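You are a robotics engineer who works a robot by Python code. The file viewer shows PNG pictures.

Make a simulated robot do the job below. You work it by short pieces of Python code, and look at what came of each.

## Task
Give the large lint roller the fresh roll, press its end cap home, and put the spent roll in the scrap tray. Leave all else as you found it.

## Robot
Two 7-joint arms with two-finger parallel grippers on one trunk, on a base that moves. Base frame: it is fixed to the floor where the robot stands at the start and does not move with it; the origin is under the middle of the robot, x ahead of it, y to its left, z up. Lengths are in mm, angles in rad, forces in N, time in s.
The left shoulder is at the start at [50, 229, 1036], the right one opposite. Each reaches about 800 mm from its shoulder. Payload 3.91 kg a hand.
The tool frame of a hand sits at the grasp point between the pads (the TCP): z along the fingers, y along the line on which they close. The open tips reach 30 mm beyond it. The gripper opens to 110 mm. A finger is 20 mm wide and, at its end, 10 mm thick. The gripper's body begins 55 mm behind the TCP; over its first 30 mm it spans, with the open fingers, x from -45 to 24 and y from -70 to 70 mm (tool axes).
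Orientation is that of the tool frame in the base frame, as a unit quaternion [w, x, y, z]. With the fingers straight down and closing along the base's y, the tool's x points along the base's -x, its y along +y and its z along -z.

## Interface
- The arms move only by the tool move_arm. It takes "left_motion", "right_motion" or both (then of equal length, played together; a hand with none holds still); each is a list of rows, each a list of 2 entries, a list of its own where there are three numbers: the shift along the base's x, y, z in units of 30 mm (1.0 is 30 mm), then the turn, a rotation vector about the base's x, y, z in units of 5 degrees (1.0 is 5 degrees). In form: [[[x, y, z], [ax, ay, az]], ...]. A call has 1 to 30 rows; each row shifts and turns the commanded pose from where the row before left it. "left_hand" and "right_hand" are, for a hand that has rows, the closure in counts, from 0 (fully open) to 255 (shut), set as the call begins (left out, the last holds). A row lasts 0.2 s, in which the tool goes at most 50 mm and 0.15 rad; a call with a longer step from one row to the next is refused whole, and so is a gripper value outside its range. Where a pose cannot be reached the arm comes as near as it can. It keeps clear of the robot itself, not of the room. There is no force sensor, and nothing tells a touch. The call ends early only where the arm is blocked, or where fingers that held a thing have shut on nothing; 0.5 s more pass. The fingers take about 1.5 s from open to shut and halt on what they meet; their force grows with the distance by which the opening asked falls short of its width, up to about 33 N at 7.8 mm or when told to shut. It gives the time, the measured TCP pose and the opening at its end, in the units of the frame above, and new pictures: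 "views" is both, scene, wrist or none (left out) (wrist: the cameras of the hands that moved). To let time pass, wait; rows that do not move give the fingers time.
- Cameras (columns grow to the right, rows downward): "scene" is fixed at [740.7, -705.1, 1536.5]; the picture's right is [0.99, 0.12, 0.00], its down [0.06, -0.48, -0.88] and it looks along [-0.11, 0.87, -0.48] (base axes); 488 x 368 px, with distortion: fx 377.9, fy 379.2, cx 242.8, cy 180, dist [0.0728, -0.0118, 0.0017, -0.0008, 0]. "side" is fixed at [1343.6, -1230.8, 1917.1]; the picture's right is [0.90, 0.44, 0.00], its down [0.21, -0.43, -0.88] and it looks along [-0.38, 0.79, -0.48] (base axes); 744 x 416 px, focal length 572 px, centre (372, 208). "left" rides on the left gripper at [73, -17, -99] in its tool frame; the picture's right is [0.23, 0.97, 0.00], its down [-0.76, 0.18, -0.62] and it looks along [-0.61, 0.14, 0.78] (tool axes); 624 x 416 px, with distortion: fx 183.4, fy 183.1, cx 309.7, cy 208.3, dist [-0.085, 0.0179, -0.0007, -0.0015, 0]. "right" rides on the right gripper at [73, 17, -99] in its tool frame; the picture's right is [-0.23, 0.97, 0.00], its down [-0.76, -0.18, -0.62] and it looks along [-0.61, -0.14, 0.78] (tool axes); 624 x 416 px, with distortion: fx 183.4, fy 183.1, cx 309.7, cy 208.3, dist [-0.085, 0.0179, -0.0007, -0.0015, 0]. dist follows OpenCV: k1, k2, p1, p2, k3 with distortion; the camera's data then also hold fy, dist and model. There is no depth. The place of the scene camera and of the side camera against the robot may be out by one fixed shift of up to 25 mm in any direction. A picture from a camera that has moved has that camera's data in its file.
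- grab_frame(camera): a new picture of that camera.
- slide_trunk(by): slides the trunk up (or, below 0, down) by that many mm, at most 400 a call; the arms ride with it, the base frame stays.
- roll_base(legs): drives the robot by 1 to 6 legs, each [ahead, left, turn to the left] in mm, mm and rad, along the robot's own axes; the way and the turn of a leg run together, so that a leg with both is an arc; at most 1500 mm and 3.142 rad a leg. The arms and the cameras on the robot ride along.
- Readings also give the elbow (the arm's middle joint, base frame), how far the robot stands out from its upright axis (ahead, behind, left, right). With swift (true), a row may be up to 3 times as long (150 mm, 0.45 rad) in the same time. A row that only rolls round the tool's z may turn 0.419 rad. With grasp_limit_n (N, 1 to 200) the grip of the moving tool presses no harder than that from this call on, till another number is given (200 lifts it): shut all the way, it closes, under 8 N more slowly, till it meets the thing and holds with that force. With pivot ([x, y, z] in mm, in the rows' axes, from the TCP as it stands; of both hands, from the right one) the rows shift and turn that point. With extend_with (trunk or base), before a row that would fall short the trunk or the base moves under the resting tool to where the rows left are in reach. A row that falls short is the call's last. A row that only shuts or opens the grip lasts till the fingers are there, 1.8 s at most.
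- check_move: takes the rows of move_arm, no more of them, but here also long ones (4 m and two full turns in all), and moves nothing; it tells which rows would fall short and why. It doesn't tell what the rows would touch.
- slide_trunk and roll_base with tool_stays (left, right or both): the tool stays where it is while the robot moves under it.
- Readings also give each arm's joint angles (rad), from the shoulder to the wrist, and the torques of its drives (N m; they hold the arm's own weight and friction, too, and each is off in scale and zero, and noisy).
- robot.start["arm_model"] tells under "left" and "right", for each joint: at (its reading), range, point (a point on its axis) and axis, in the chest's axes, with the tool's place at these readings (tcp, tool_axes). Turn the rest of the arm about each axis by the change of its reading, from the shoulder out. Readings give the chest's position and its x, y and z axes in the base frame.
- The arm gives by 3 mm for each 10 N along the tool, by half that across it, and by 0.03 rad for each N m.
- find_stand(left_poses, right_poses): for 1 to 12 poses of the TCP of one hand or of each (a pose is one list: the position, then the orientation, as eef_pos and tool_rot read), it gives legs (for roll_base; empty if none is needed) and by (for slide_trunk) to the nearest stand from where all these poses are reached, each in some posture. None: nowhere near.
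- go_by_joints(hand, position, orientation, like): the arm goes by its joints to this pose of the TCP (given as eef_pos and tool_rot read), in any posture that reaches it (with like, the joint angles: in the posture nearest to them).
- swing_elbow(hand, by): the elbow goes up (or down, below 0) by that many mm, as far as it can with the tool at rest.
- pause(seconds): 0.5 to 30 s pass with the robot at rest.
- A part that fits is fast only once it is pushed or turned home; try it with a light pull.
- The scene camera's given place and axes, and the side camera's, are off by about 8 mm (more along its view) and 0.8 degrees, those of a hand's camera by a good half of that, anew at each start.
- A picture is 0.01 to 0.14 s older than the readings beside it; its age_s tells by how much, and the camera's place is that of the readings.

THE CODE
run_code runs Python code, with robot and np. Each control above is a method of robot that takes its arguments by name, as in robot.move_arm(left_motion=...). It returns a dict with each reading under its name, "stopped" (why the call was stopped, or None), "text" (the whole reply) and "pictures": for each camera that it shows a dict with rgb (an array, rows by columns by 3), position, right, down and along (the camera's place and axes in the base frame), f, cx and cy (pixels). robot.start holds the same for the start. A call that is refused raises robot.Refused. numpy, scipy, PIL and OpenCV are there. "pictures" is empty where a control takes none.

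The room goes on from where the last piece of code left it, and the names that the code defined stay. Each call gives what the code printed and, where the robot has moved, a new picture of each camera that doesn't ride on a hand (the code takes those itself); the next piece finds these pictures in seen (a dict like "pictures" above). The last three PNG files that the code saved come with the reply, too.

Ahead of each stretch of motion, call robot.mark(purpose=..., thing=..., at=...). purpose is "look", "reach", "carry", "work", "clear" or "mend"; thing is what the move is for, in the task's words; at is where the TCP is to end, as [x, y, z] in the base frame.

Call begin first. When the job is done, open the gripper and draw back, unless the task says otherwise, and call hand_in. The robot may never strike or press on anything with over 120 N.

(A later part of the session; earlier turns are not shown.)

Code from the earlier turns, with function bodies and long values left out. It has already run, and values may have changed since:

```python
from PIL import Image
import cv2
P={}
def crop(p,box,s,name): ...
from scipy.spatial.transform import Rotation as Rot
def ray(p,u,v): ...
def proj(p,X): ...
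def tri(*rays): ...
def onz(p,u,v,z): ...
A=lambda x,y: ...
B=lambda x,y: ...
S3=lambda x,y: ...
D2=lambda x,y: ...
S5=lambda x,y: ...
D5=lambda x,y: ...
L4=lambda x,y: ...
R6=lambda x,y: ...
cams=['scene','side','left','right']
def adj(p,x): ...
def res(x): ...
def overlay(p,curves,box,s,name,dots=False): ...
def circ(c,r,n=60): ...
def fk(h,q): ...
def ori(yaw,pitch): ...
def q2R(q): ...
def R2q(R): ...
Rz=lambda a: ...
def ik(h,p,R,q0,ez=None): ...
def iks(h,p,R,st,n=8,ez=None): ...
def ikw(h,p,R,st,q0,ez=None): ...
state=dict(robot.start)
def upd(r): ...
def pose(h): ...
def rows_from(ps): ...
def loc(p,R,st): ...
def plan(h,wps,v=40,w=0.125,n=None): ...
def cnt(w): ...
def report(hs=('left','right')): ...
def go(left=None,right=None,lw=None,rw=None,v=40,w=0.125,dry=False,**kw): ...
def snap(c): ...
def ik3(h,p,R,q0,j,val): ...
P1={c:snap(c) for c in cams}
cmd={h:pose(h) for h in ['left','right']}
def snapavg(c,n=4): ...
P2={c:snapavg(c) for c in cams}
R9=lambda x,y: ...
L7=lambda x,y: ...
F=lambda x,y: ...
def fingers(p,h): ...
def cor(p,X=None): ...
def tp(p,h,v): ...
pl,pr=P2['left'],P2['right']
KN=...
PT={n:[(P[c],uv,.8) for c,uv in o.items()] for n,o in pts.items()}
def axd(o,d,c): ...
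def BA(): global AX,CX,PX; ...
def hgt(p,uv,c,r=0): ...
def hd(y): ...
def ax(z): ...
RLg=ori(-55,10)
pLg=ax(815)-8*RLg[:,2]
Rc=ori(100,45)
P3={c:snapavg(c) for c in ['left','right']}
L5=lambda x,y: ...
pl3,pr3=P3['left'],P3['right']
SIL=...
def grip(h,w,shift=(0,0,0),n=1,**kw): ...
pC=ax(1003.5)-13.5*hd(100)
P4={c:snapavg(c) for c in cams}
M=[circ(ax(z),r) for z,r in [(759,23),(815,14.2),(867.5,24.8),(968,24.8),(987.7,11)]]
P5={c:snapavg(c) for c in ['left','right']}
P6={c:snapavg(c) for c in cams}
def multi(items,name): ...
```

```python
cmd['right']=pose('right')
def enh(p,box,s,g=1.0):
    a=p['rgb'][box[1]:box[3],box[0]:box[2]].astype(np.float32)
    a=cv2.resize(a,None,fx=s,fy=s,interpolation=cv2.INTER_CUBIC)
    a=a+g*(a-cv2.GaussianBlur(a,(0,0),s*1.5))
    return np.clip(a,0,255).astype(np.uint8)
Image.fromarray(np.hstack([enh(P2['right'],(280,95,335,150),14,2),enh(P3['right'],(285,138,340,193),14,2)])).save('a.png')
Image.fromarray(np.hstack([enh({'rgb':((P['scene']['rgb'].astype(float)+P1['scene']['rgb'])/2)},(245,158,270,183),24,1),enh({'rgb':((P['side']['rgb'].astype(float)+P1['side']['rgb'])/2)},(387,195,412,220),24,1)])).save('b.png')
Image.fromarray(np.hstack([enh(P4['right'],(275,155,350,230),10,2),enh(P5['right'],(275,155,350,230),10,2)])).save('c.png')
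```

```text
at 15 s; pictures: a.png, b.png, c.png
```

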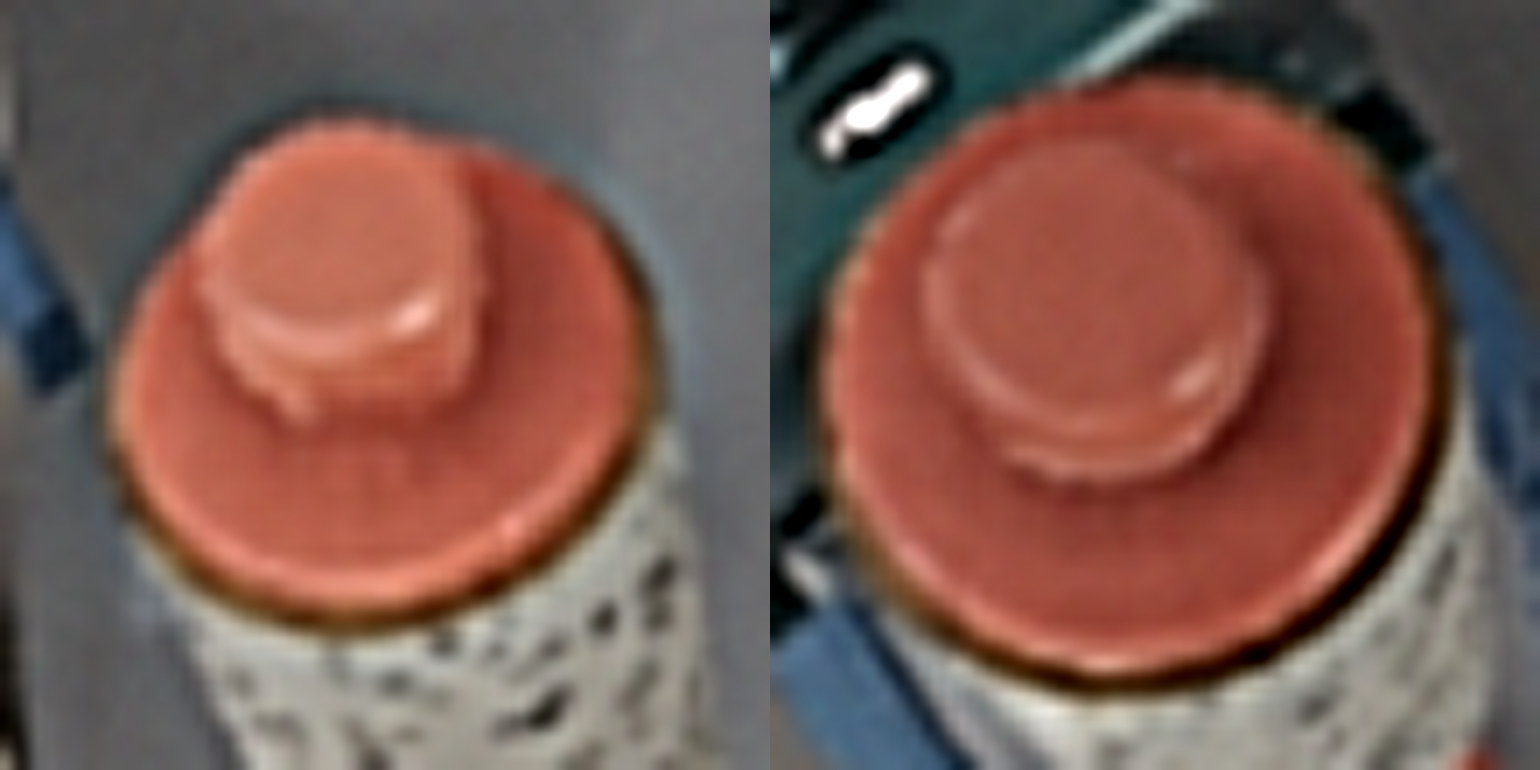

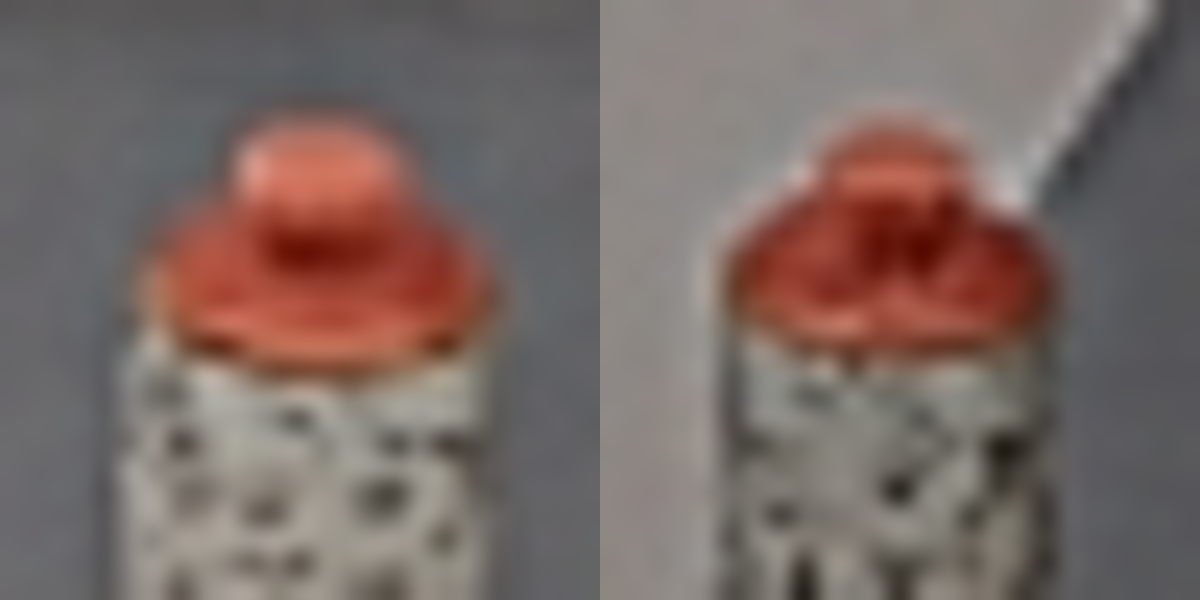

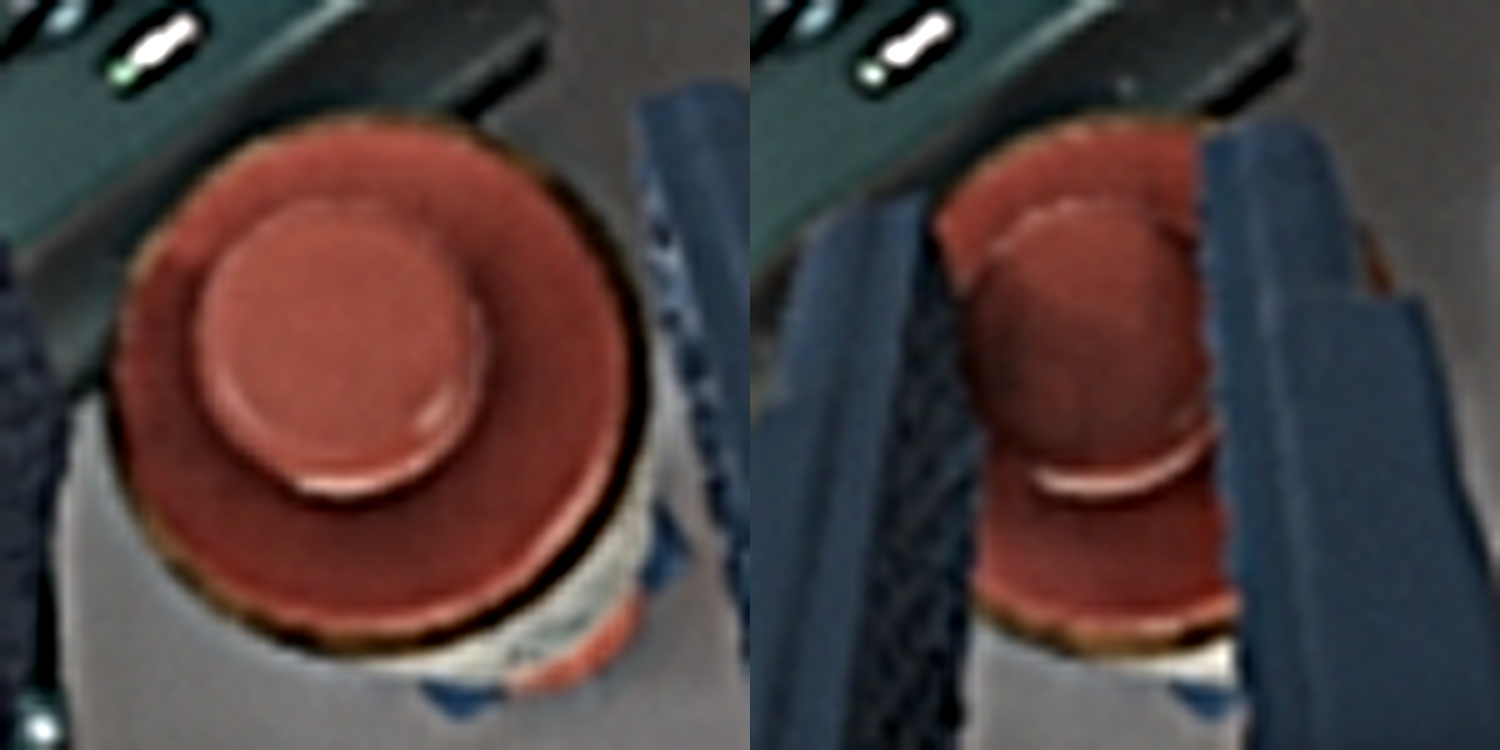

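```python
Rc2=ori(105,30)
robot.mark(purpose='mend',thing='end cap',at=(ax(996)-18*hd(105)).tolist())
r=go(right=[(ax(1019)+[-2,-1,0]-22*hd(105),Rc2)],v=10,w=0.08,rw=54)
P7={c:snapavg(c) for c in cams}
M=[circ(ax(z),r) for z,r in [(867.5,24.8),(968,24.8),(987.7,11)]]
overlay(cor(P7['right']),M+fingers(P7['right'],'right'),(240,130,390,250),9,'a.png')
```

```text
right [ 657.1  361.9 1018.7] err [-0.29  0.18 -0.3 ] rot err deg [-0.02  0.18  0.12] w 54.1 
   q [2.393, 0.778, -2.094, 2.396, -1.691, 0.255, 0.661] elbow [803.9, -67.3, 1200.4] 
   tq [8.71, -1.42, 4.48, -1.06, -0.1, -0.8, 0.18]
t 16.8 chest [378.5, 165.5, 1035.8] stopped None
at 17 s; pictures: scene, side, a.png
```

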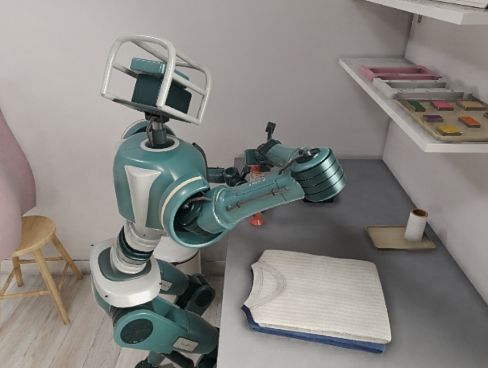

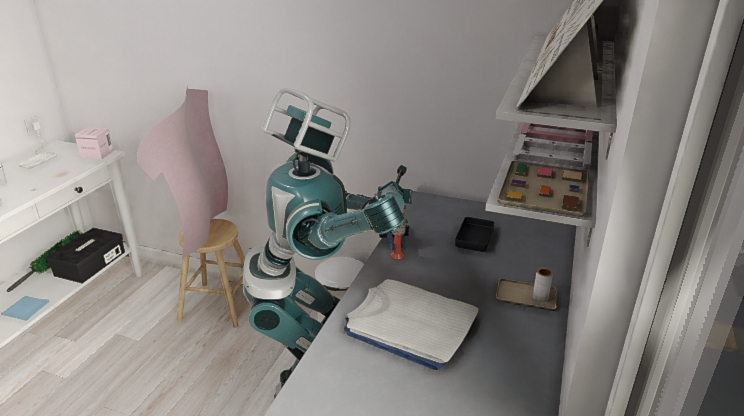

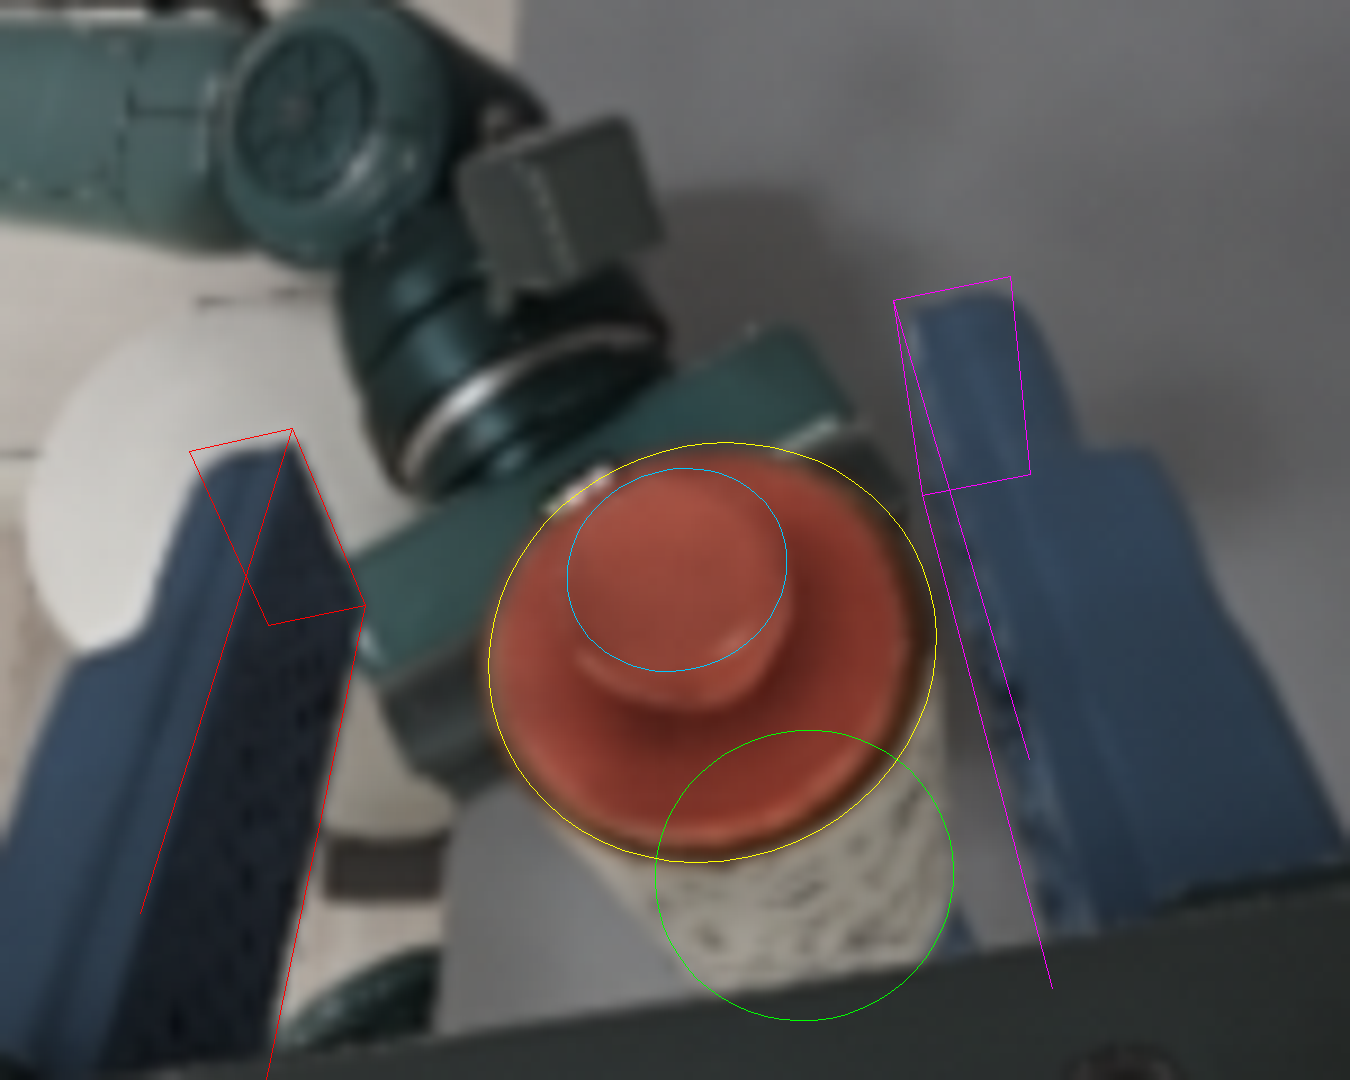

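```python
pC2=ax(995)-15*hd(105)
r=go(right=[(pC2,Rc2)],v=12)
grip('right',0,n=2)
P8={c:snapavg(c) for c in ['left','right']}
def jac(h,q):
    t,R,_=fk(h,q);W=np.array(state['chest axes']).T;J=[]
    for i in range(7):
        dq=np.array(q,float);dq[i]+=1e-4;t2,R2,_=fk(h,dq)
        J.append(np.concatenate([W@(t2-t)/1e-4/1000,W@Rot.from_matrix(R2@R.T).as_rotvec()/1e-4]))
    return np.array(J)
def tq():return {h:np.array(state[h+'_joint torques']) for h in ['left','right']}
def force(t0):
    for h in ['left','right']:
        J=jac(h,state[h+'_joint angles'])[:,:3];w=1/np.array([.5,.5,.3,.3,.1,.1,.1])
        print(h,'force exerted',np.linalg.lstsq(J*w[:,None],(tq()[h]-t0[h])*w,rcond=None)[0])
T0=tq()
if 15<state['right_gripper_width']<27:
    robot.mark(purpose='work',thing='end cap',at=(pC2+[0,0,45]).tolist())
    r=go(right=[(pC2+[0,0,7],Rc2)],v=2);report(['left']);force(T0)
P9={c:snapavg(c) for c in cams}
multi([(P8['right'],(260,130,370,240),7),(P9['right'],(260,130,370,240),7)],'a.png')
multi([(P8['left'],(200,0,420,250),3),(P9['left'],(200,0,420,250),3)],'b.png')
multi([(P7['side'],(360,160,440,270),8),(P9['side'],(360,160,440,270),8)],'c.png')
```

```text
right [657.2 369.9 993.7] err [-0.38  0.42 -1.3 ] rot err deg [-0.12  0.14  0.01] w 54.1 
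   q [2.239, 0.77, -2.032, 2.398, -1.951, 0.307, 0.833] elbow [820.3, -49.7, 1172.0] 
   tq [8.6, -0.95, 4.46, -0.61, -0.23, -0.76, 0.11]
t 18.1 chest [378.4, 165.5, 1035.8] stopped None
right [656.  369.1 996.9] err [-1.58 -0.38  1.9 ] rot err deg [0.36 0.09 0.04] w 21.0 
   q [2.232, 0.777, -2.025, 2.4, -1.963, 0.307, 0.836] elbow [821.8, -52.6, 1172.2] 
   tq [8.36, -2.37, 2.89, -0.12, 0.09, -0.23, 0.12]
t 19.3 chest [378.2, 165.5, 1035.8] stopped None
right [ 656.6  370.3 1002.2] err [-0.98  0.82  0.2 ] rot err deg [ 0.13 -0.05  0.07] w 21.0 
   q [2.269, 0.77, -2.037, 2.393, -1.902, 0.295, 0.803] elbow [821.2, -52.5, 1179.4] 
   tq [8.6, -0.6, 4.38, -0.72, -0.23, -0.69, 0.15]
t 21.0 chest [378.3, 165.6, 1035.8] stopped None
left [646.5 389.8 815.8] err [-1.21 -0.67 -0.59] rot err deg [-0.27  0.04 -0.3 ] w 27.6 
   q [0.339, 0.754, -0.731, 2.039, 1.96, -0.787, 1.965] elbow [245.7, 605.7, 818.9] 
   tq [6.68, 3.23, 3.73, 4.11, 0.52, 0.31, 0.03]
t 21.0 chest [378.3, 165.6, 1035.8] stopped None
left force exerted [ 0.46  0.07 -0.45]
right force exerted [ 0.58 -1.61  4.88]
at 21 s; pictures: scene, side, a.png, b.png, c.png
```

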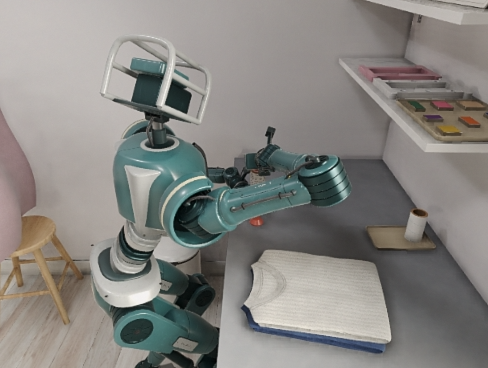

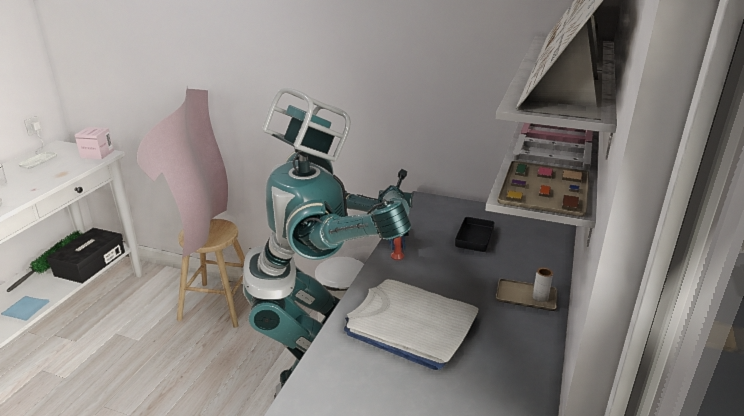

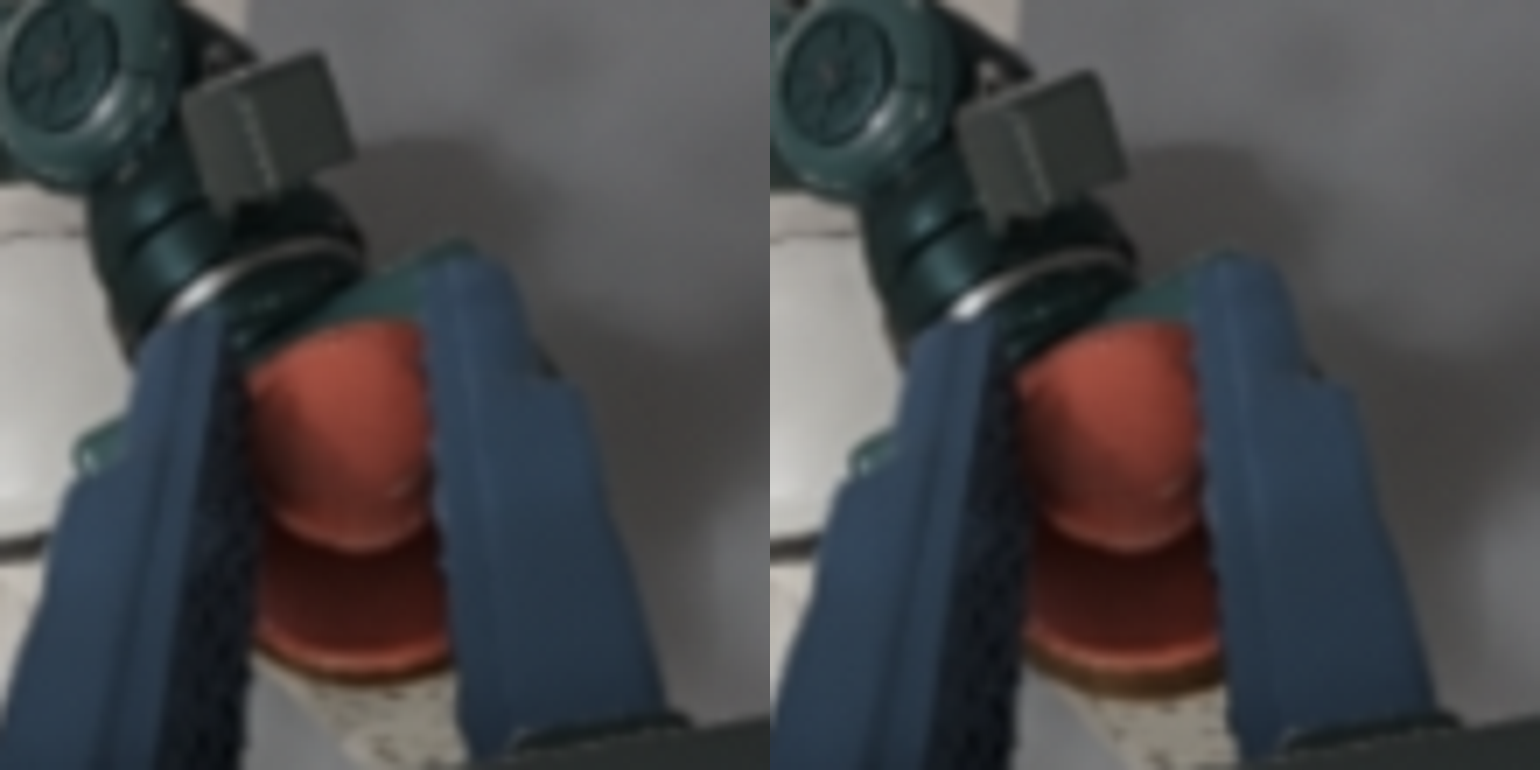

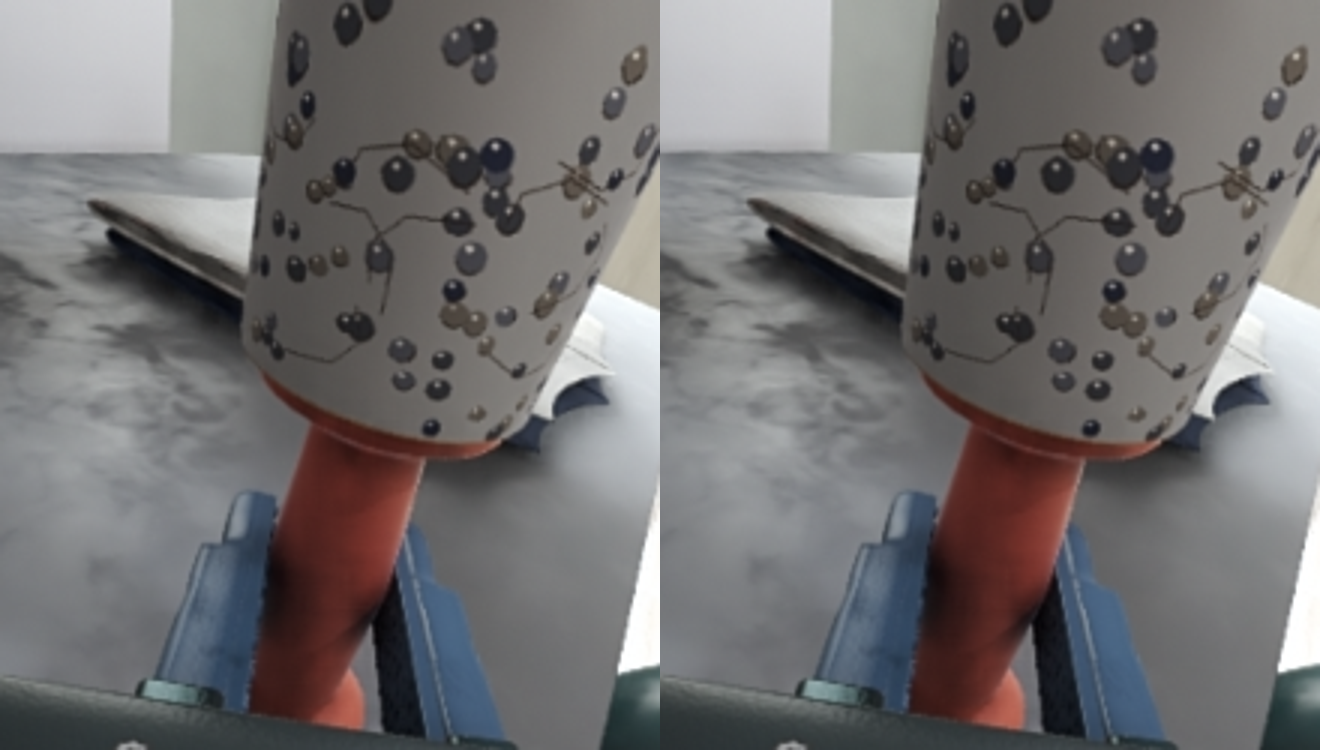

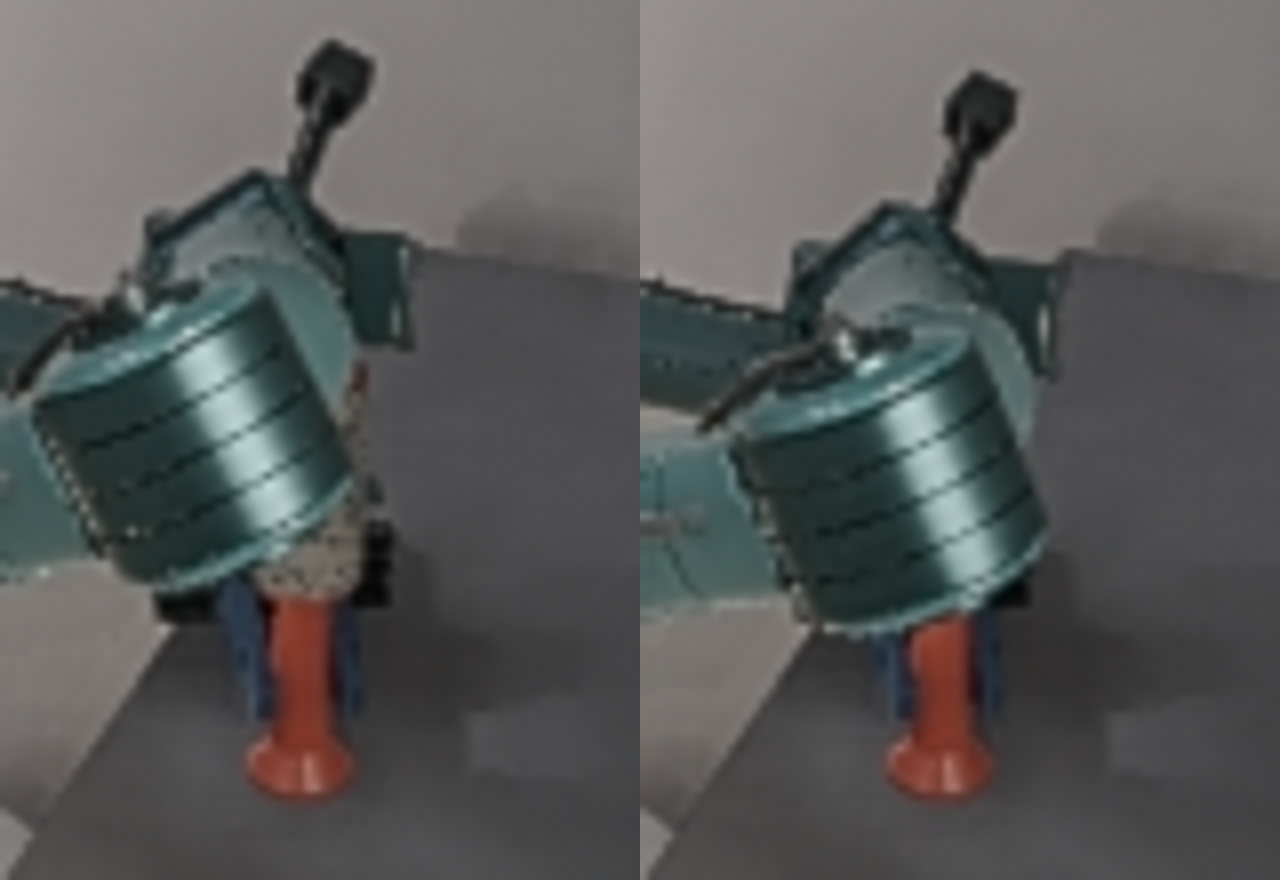

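```python
r=go(right=[(pC2+[0,0,55],Rc2)],v=10);report(['left'])
P10={c:snapavg(c) for c in cams}
multi([(P9['right'],(260,130,370,240),7),(P10['right'],(260,130,370,240),7)],'a.png')
crop(P10['left'],(0,0,624,300),2.5,'b.png')
multi([(P10['side'],(360,160,440,270),8),(P10['scene'],(220,125,300,235),8)],'c.png')
```

```text
right [ 657.   368.2 1050. ] err [-0.58 -1.28  0.  ] rot err deg [ 0.13 -0.05  0.07] w 21.0 
   q [2.384, 0.782, -1.979, 2.339, -1.433, 0.333, 0.464] elbow [803.2, -64.9, 1198.5] 
   tq [8.08, -1.06, 4.49, -1.88, -0.05, -0.95, 0.13]
t 22.6 chest [377.0, 167.0, 1034.8] stopped None
left [646.5 389.8 815.8] err [-1.21 -0.67 -0.59] rot err deg [-0.3  -0.05 -0.12] w 27.6 
   q [0.337, 0.754, -0.731, 2.037, 1.96, -0.789, 1.962] elbow [243.6, 600.8, 818.6] 
   tq [6.52, 2.67, 3.97, 3.96, 0.6, 0.34, 0.03]
t 22.6 chest [377.0, 167.0, 1034.8] stopped None
at 23 s; pictures: scene, side, a.png, b.png, c.png
```

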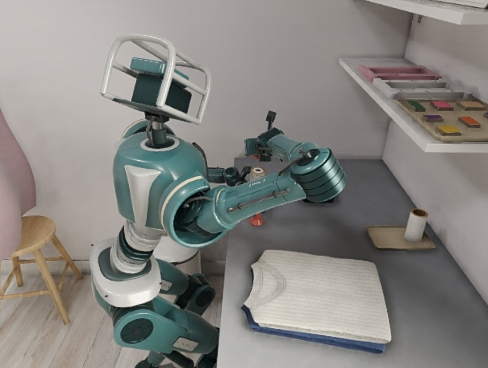

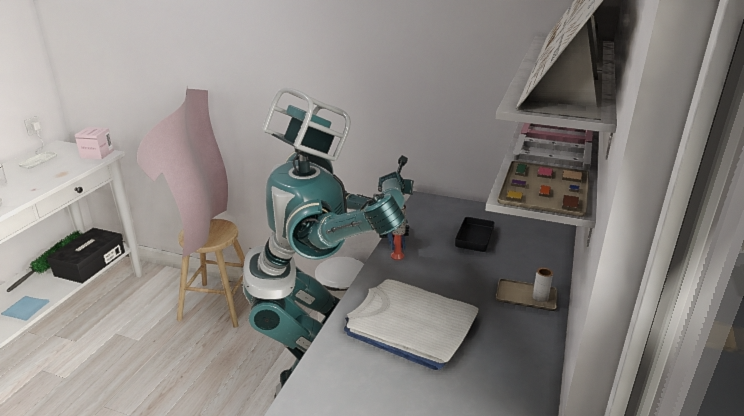

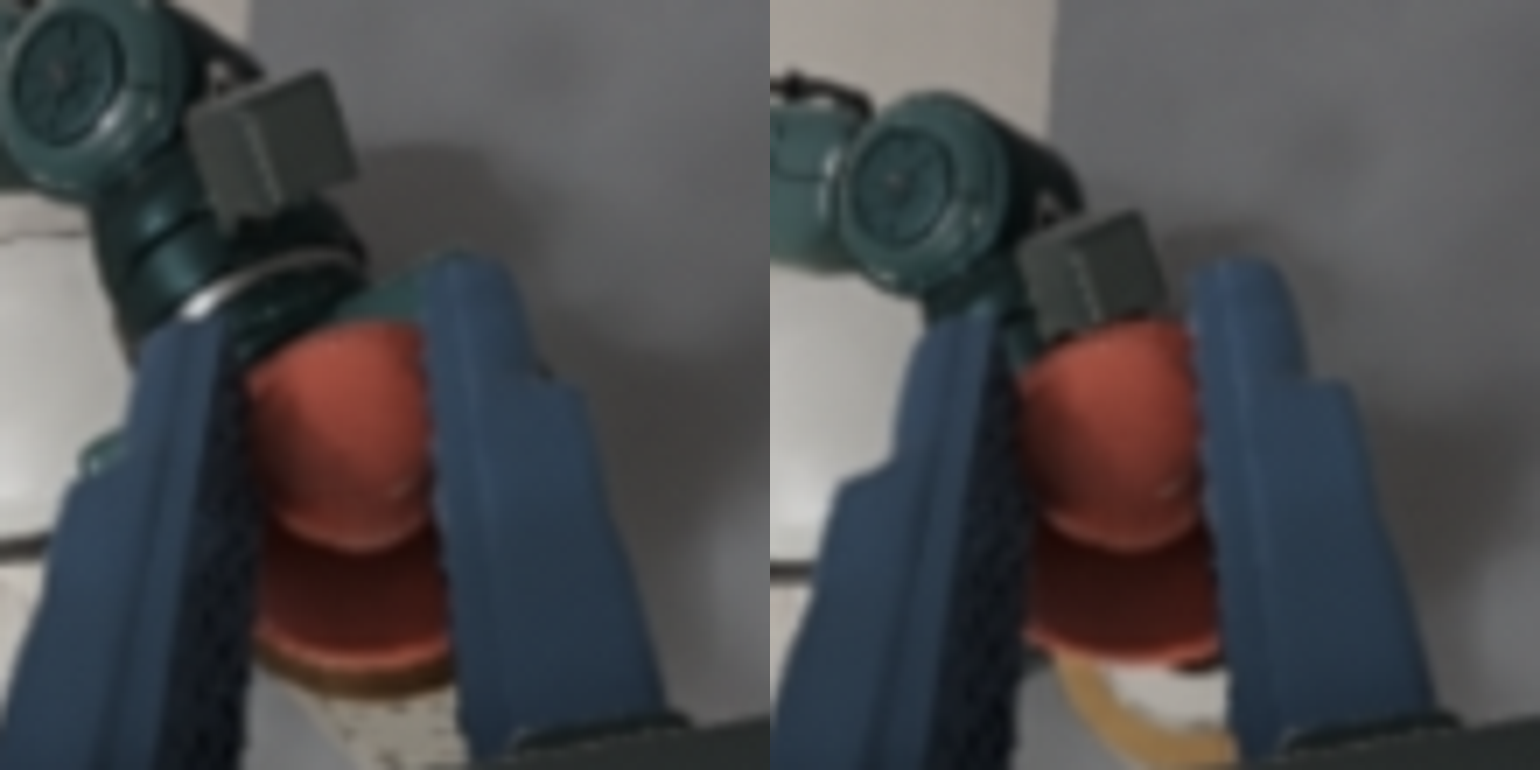

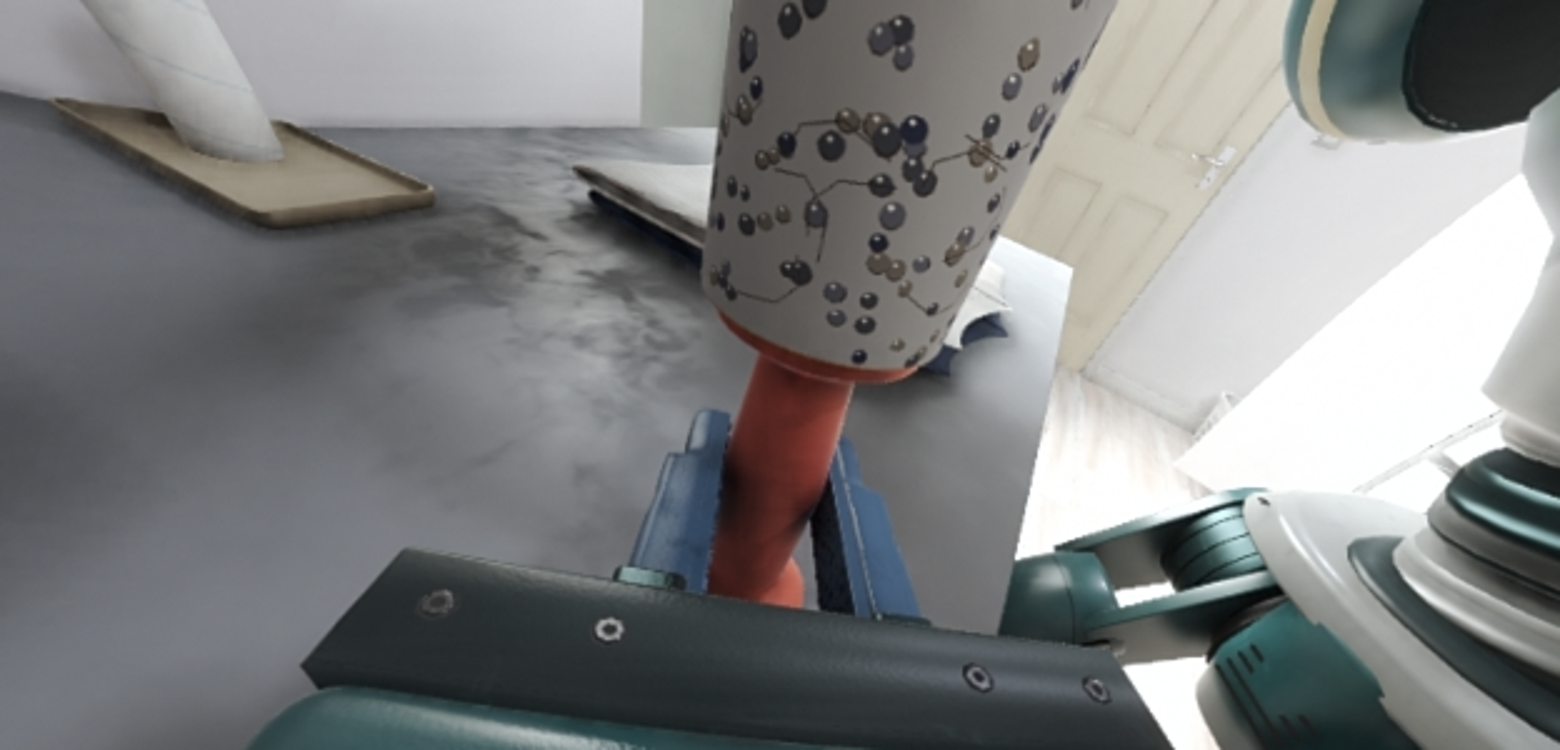

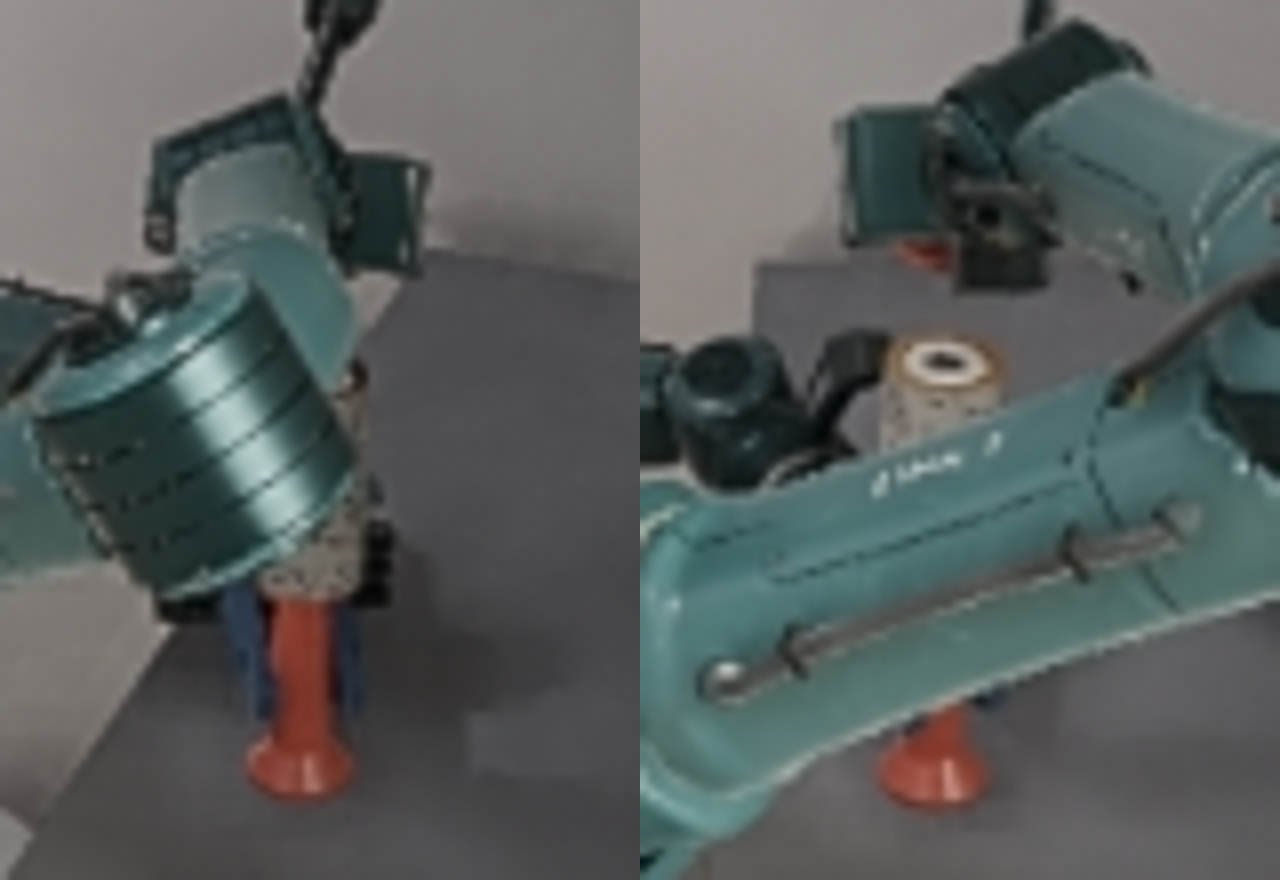

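```python
Rs=ori(90,30)
pS=np.array([800,365,850.])
robot.mark(purpose='carry',thing='end cap',at=[800,365,800])
r=go(right=[((740,362,1035),ori(100,30)),((795,364,950),ori(94,30)),(pS,Rs)],v=35);report(['left'])
P11={c:snapavg(c) for c in cams}
crop(P11['right'],(0,0,624,300),2.5,'a.png')
crop(P11['left'],(80,20,280,170),7,'b.png')
multi([(P11['side'],(400,190,480,300),8),(P11['scene'],(260,155,340,265),8)],'c.png')
```

```text
right [799.4 364.5 849.3] err [-0.6 -0.5 -0.7] rot err deg [-0.2  -0.15  0.1 ] w 21.0 
   q [1.557, 0.97, -1.876, 2.136, -2.379, 0.337, 0.712] elbow [846.0, -83.2, 1025.9] 
   tq [11.1, 1.1, 5.81, 2.46, -0.09, -0.84, 0.13]
t 25.2 chest [377.6, 165.7, 1035.8] stopped None
left [646.5 389.8 815.8] err [-1.21 -0.67 -0.59] rot err deg [-0.27  0.04 -0.3 ] w 27.6 
   q [0.339, 0.754, -0.731, 2.039, 1.96, -0.787, 1.965] elbow [249.6, 602.2, 820.6] 
   tq [6.41, 2.07, 4.24, 3.75, 0.61, 0.42, 0.0]
t 25.2 chest [377.6, 165.7, 1035.8] stopped None
at 25 s; pictures: scene, side, a.png, b.png, c.png
```

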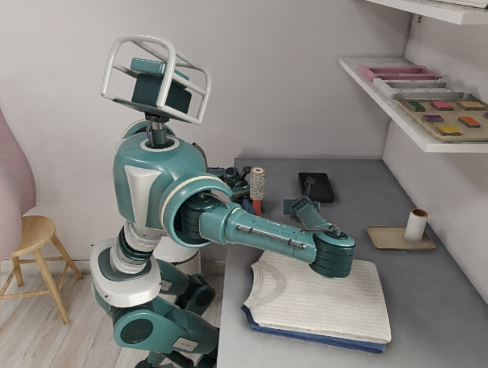

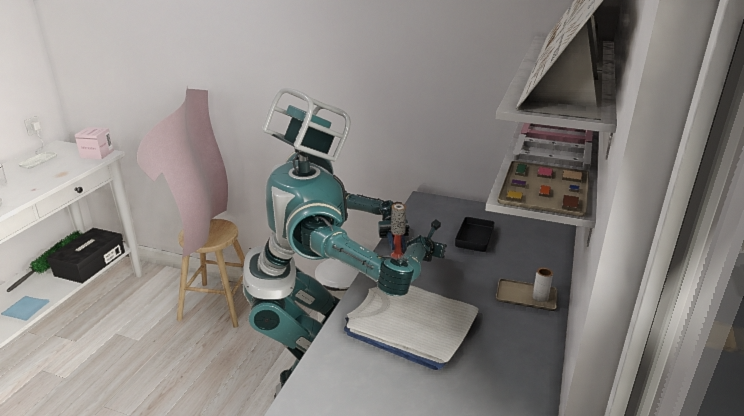

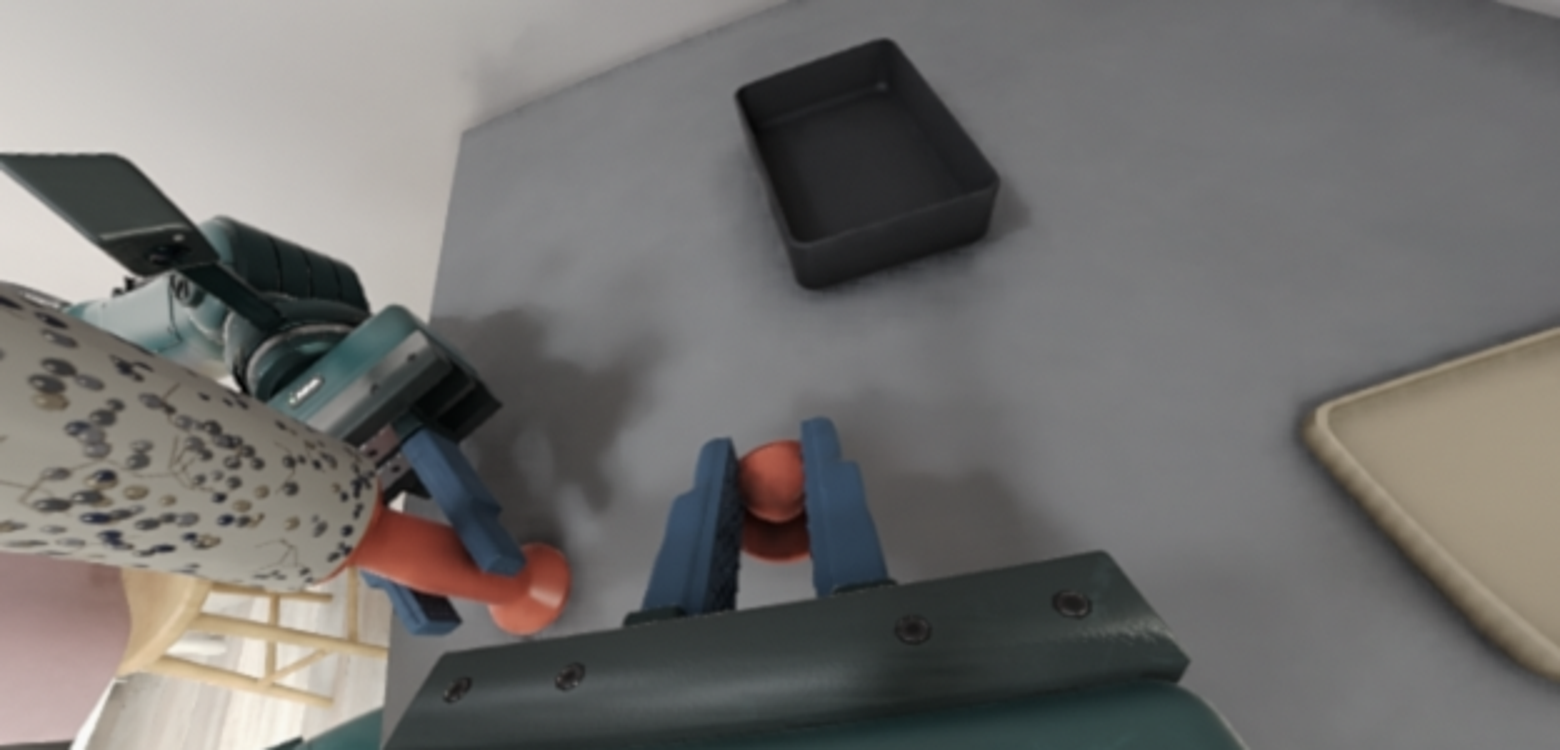

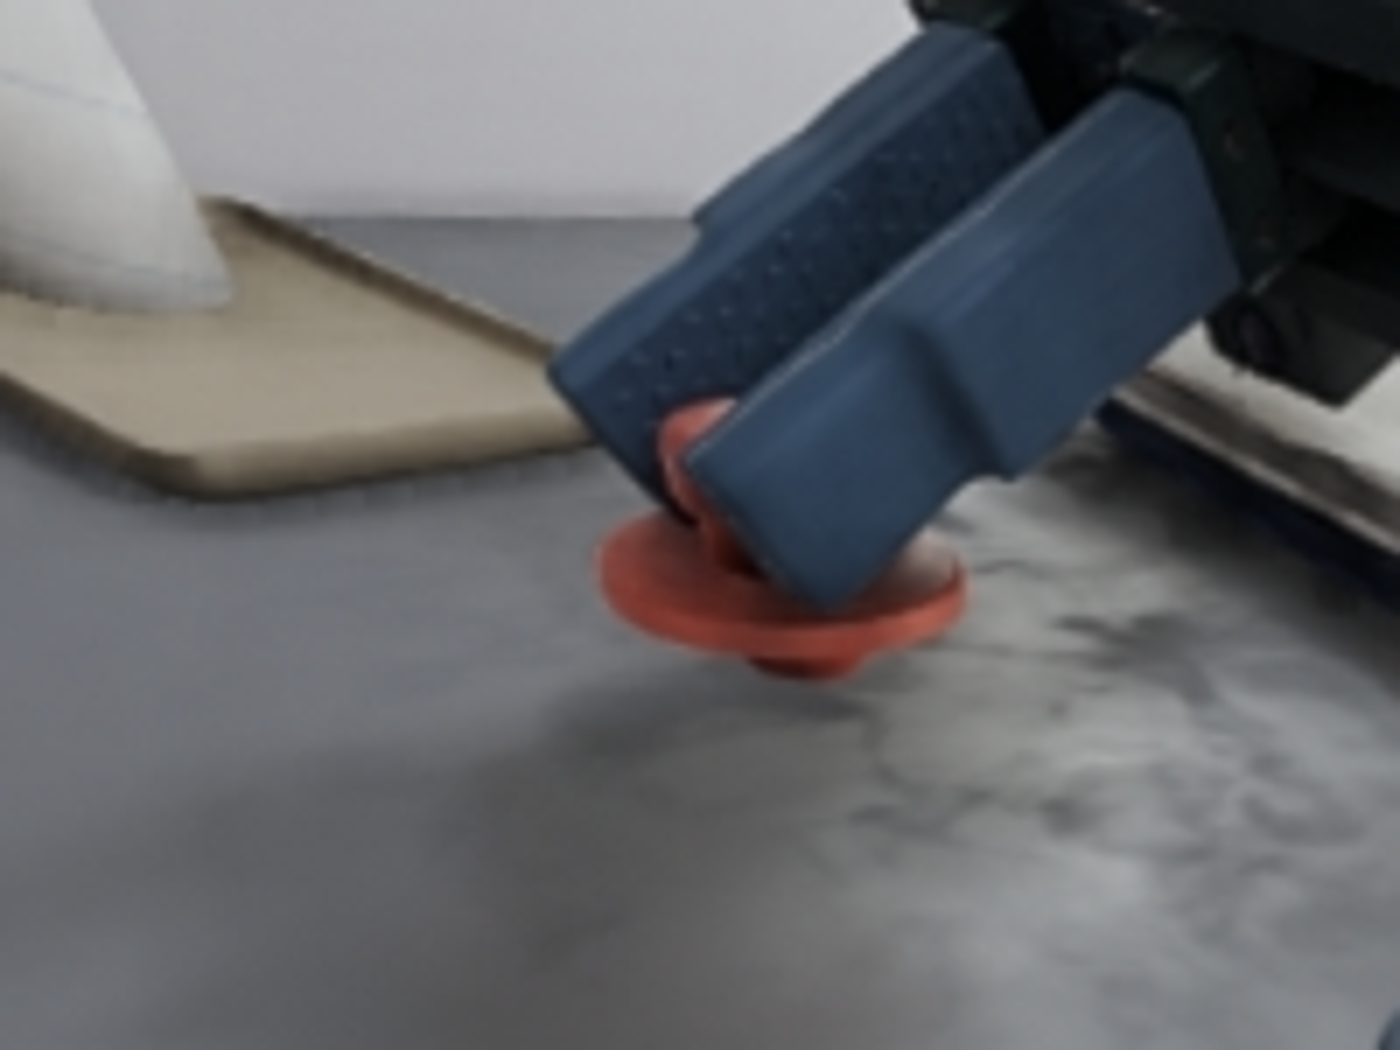

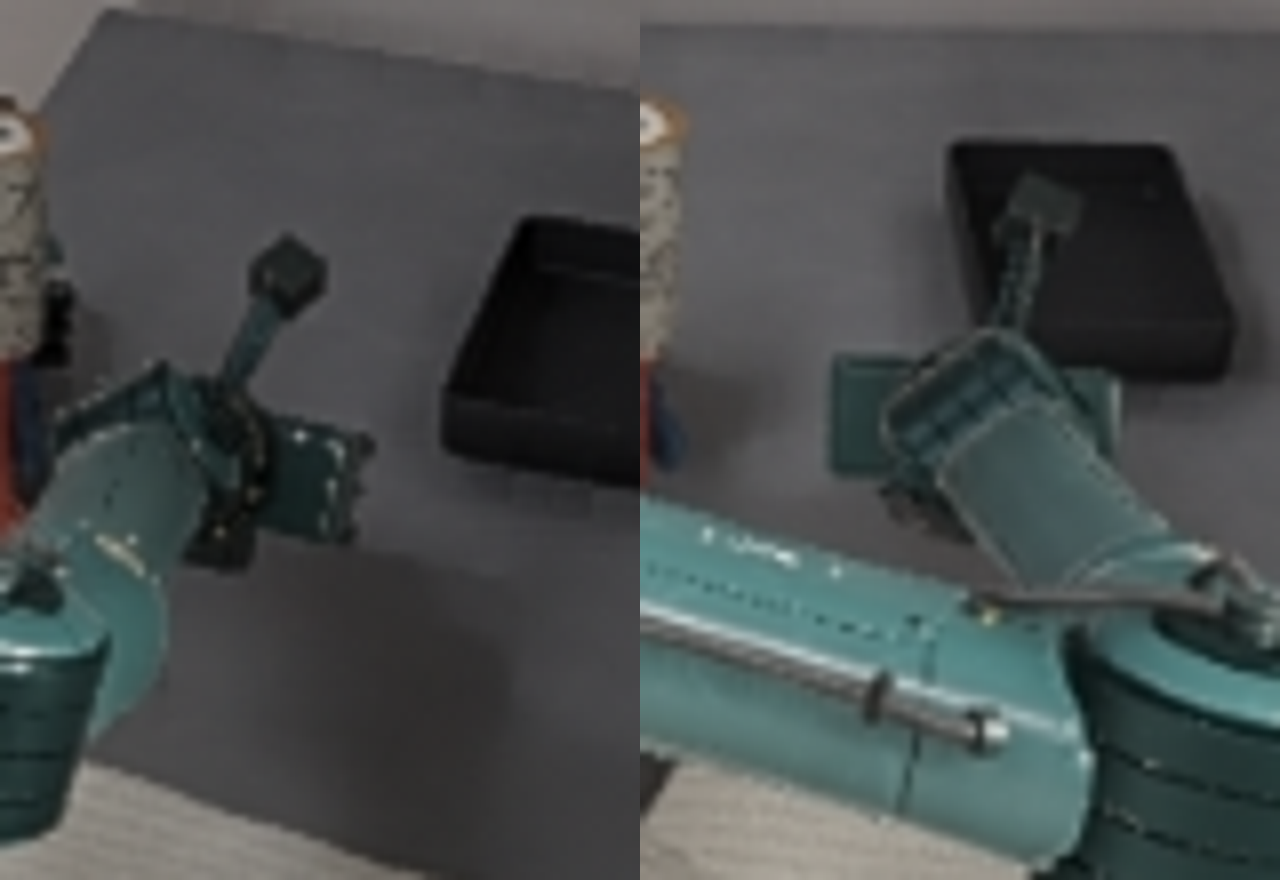

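```python
pl11,pr11=P11['left'],P11['right']
B7=lambda x,y:(80+x/7-.5,20+y/7-.5)
KN+=[(pl11,tp(pl11,'right',[9.5,10.5,29.5]),B7(556,388),1.),(pl11,tp(pl11,'right',[-9.5,-19.5,29.5]),B7(826,613),1.)]
PT['tabFL']+=[(pr11,F(464,132),.8)];PT['foot']+=[(pr11,F(529,590),1)]
PT['blkFL']+=[(pr11,F(732,90),1.2)];PT['blkFR']+=[(pr11,F(888,35),1.2)];PT['blkNR']+=[(pr11,F(1004,184),1.5)];PT['blkNL']+=[(pr11,F(796,249),1.5)]
PT['tanFL']+=[(pr11,F(1311,406),2),(P10['left'],F(270,214),1.2)];PT['tanNL']+=[(P10['left'],F(436,187),1.2)]
PT['tabNL']+=[(P10['left'],F(1073,268),1)]
BA()
cc=pose('right')[0]+15*hd(90)
print(cc,'flange L/R',hgt(pl11,B7(595,560),cc),hgt(pl11,B7(967,572),cc),'flange top near',hgt(pl11,B7(790,627),cc,22.5),'bottom near',hgt(pl11,B7(795,657),cc,22.5),'plug',hgt(pl11,B7(805,682),cc,7),hgt(pl11,B7(748,660),cc),hgt(pl11,B7(863,660),cc))
def capM(c,z):return [circ([c[0],c[1],z+dz],r) for dz,r in [(0,22.5),(-3,22.5),(-13,7),(17,11)]]
overlay(cor(pl11),capM(cc,825.5)+fingers(pl11,'right'),(140,50,260,140),10,'a.png')
overlay(cor(pr11),capM(cc,825.5)+fingers(pr11,'right'),(260,140,370,240),9,'b.png')
overlay(cor(pr11),[circ(ax(z),r) for z,r in [(757,23),(761,23),(867.5,24.8)]],(110,160,250,270),9,'c.png')
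```

```text
cost 51.606590142087576 221 axis [653.79 383.86  24.85]
scene [ -9.88 -15.93   3.17] [-0.01 -0.65 -0.23]
side [-9.99 -1.37  0.99] [ 0.22 -0.06  0.1 ]
left [-1.07  2.08  0.98] [-0.12 -0.23  0.34]
right [ 1.07  0.85 -1.15] [-0.06 -0.24  0.01]
foot [653.7  383.73 761.33]
knob [653.84 383.95 987.71]
ftop [1174.13  365.7   862.37]
tabFL [502.33 903.3  755.44]
tanFL [1026.46  397.92  769.48]
blkNR [934.27 549.   793.73]
blkNL [819.15 538.36 793.61]
blkFL [799.06 727.15 789.28]
blkFR [915.19 734.92 792.51]
tanNL [1046.19  284.02  768.99]
tanNR [1231.95  314.41  768.22]
shelf [1030.4    66.44 1201.82]
shelf2 [1030.57   70.77 1451.23]
collar [659.64 132.59 780.92]
tabNL [ 653.09 -495.06  756.99]
[799.4 379.5 849.3] flange L/R (825.8, np.float64(20.2)) (824.9, np.float64(24.3)) flange top near (825.7, np.float64(0.5)) bottom near (822.0, np.float64(0.3)) plug (811.6, np.float64(0.9)) (811.9, np.float64(5.7)) (811.6, np.float64(9.0))
at 25 s; pictures: a.png, b.png, c.png
```

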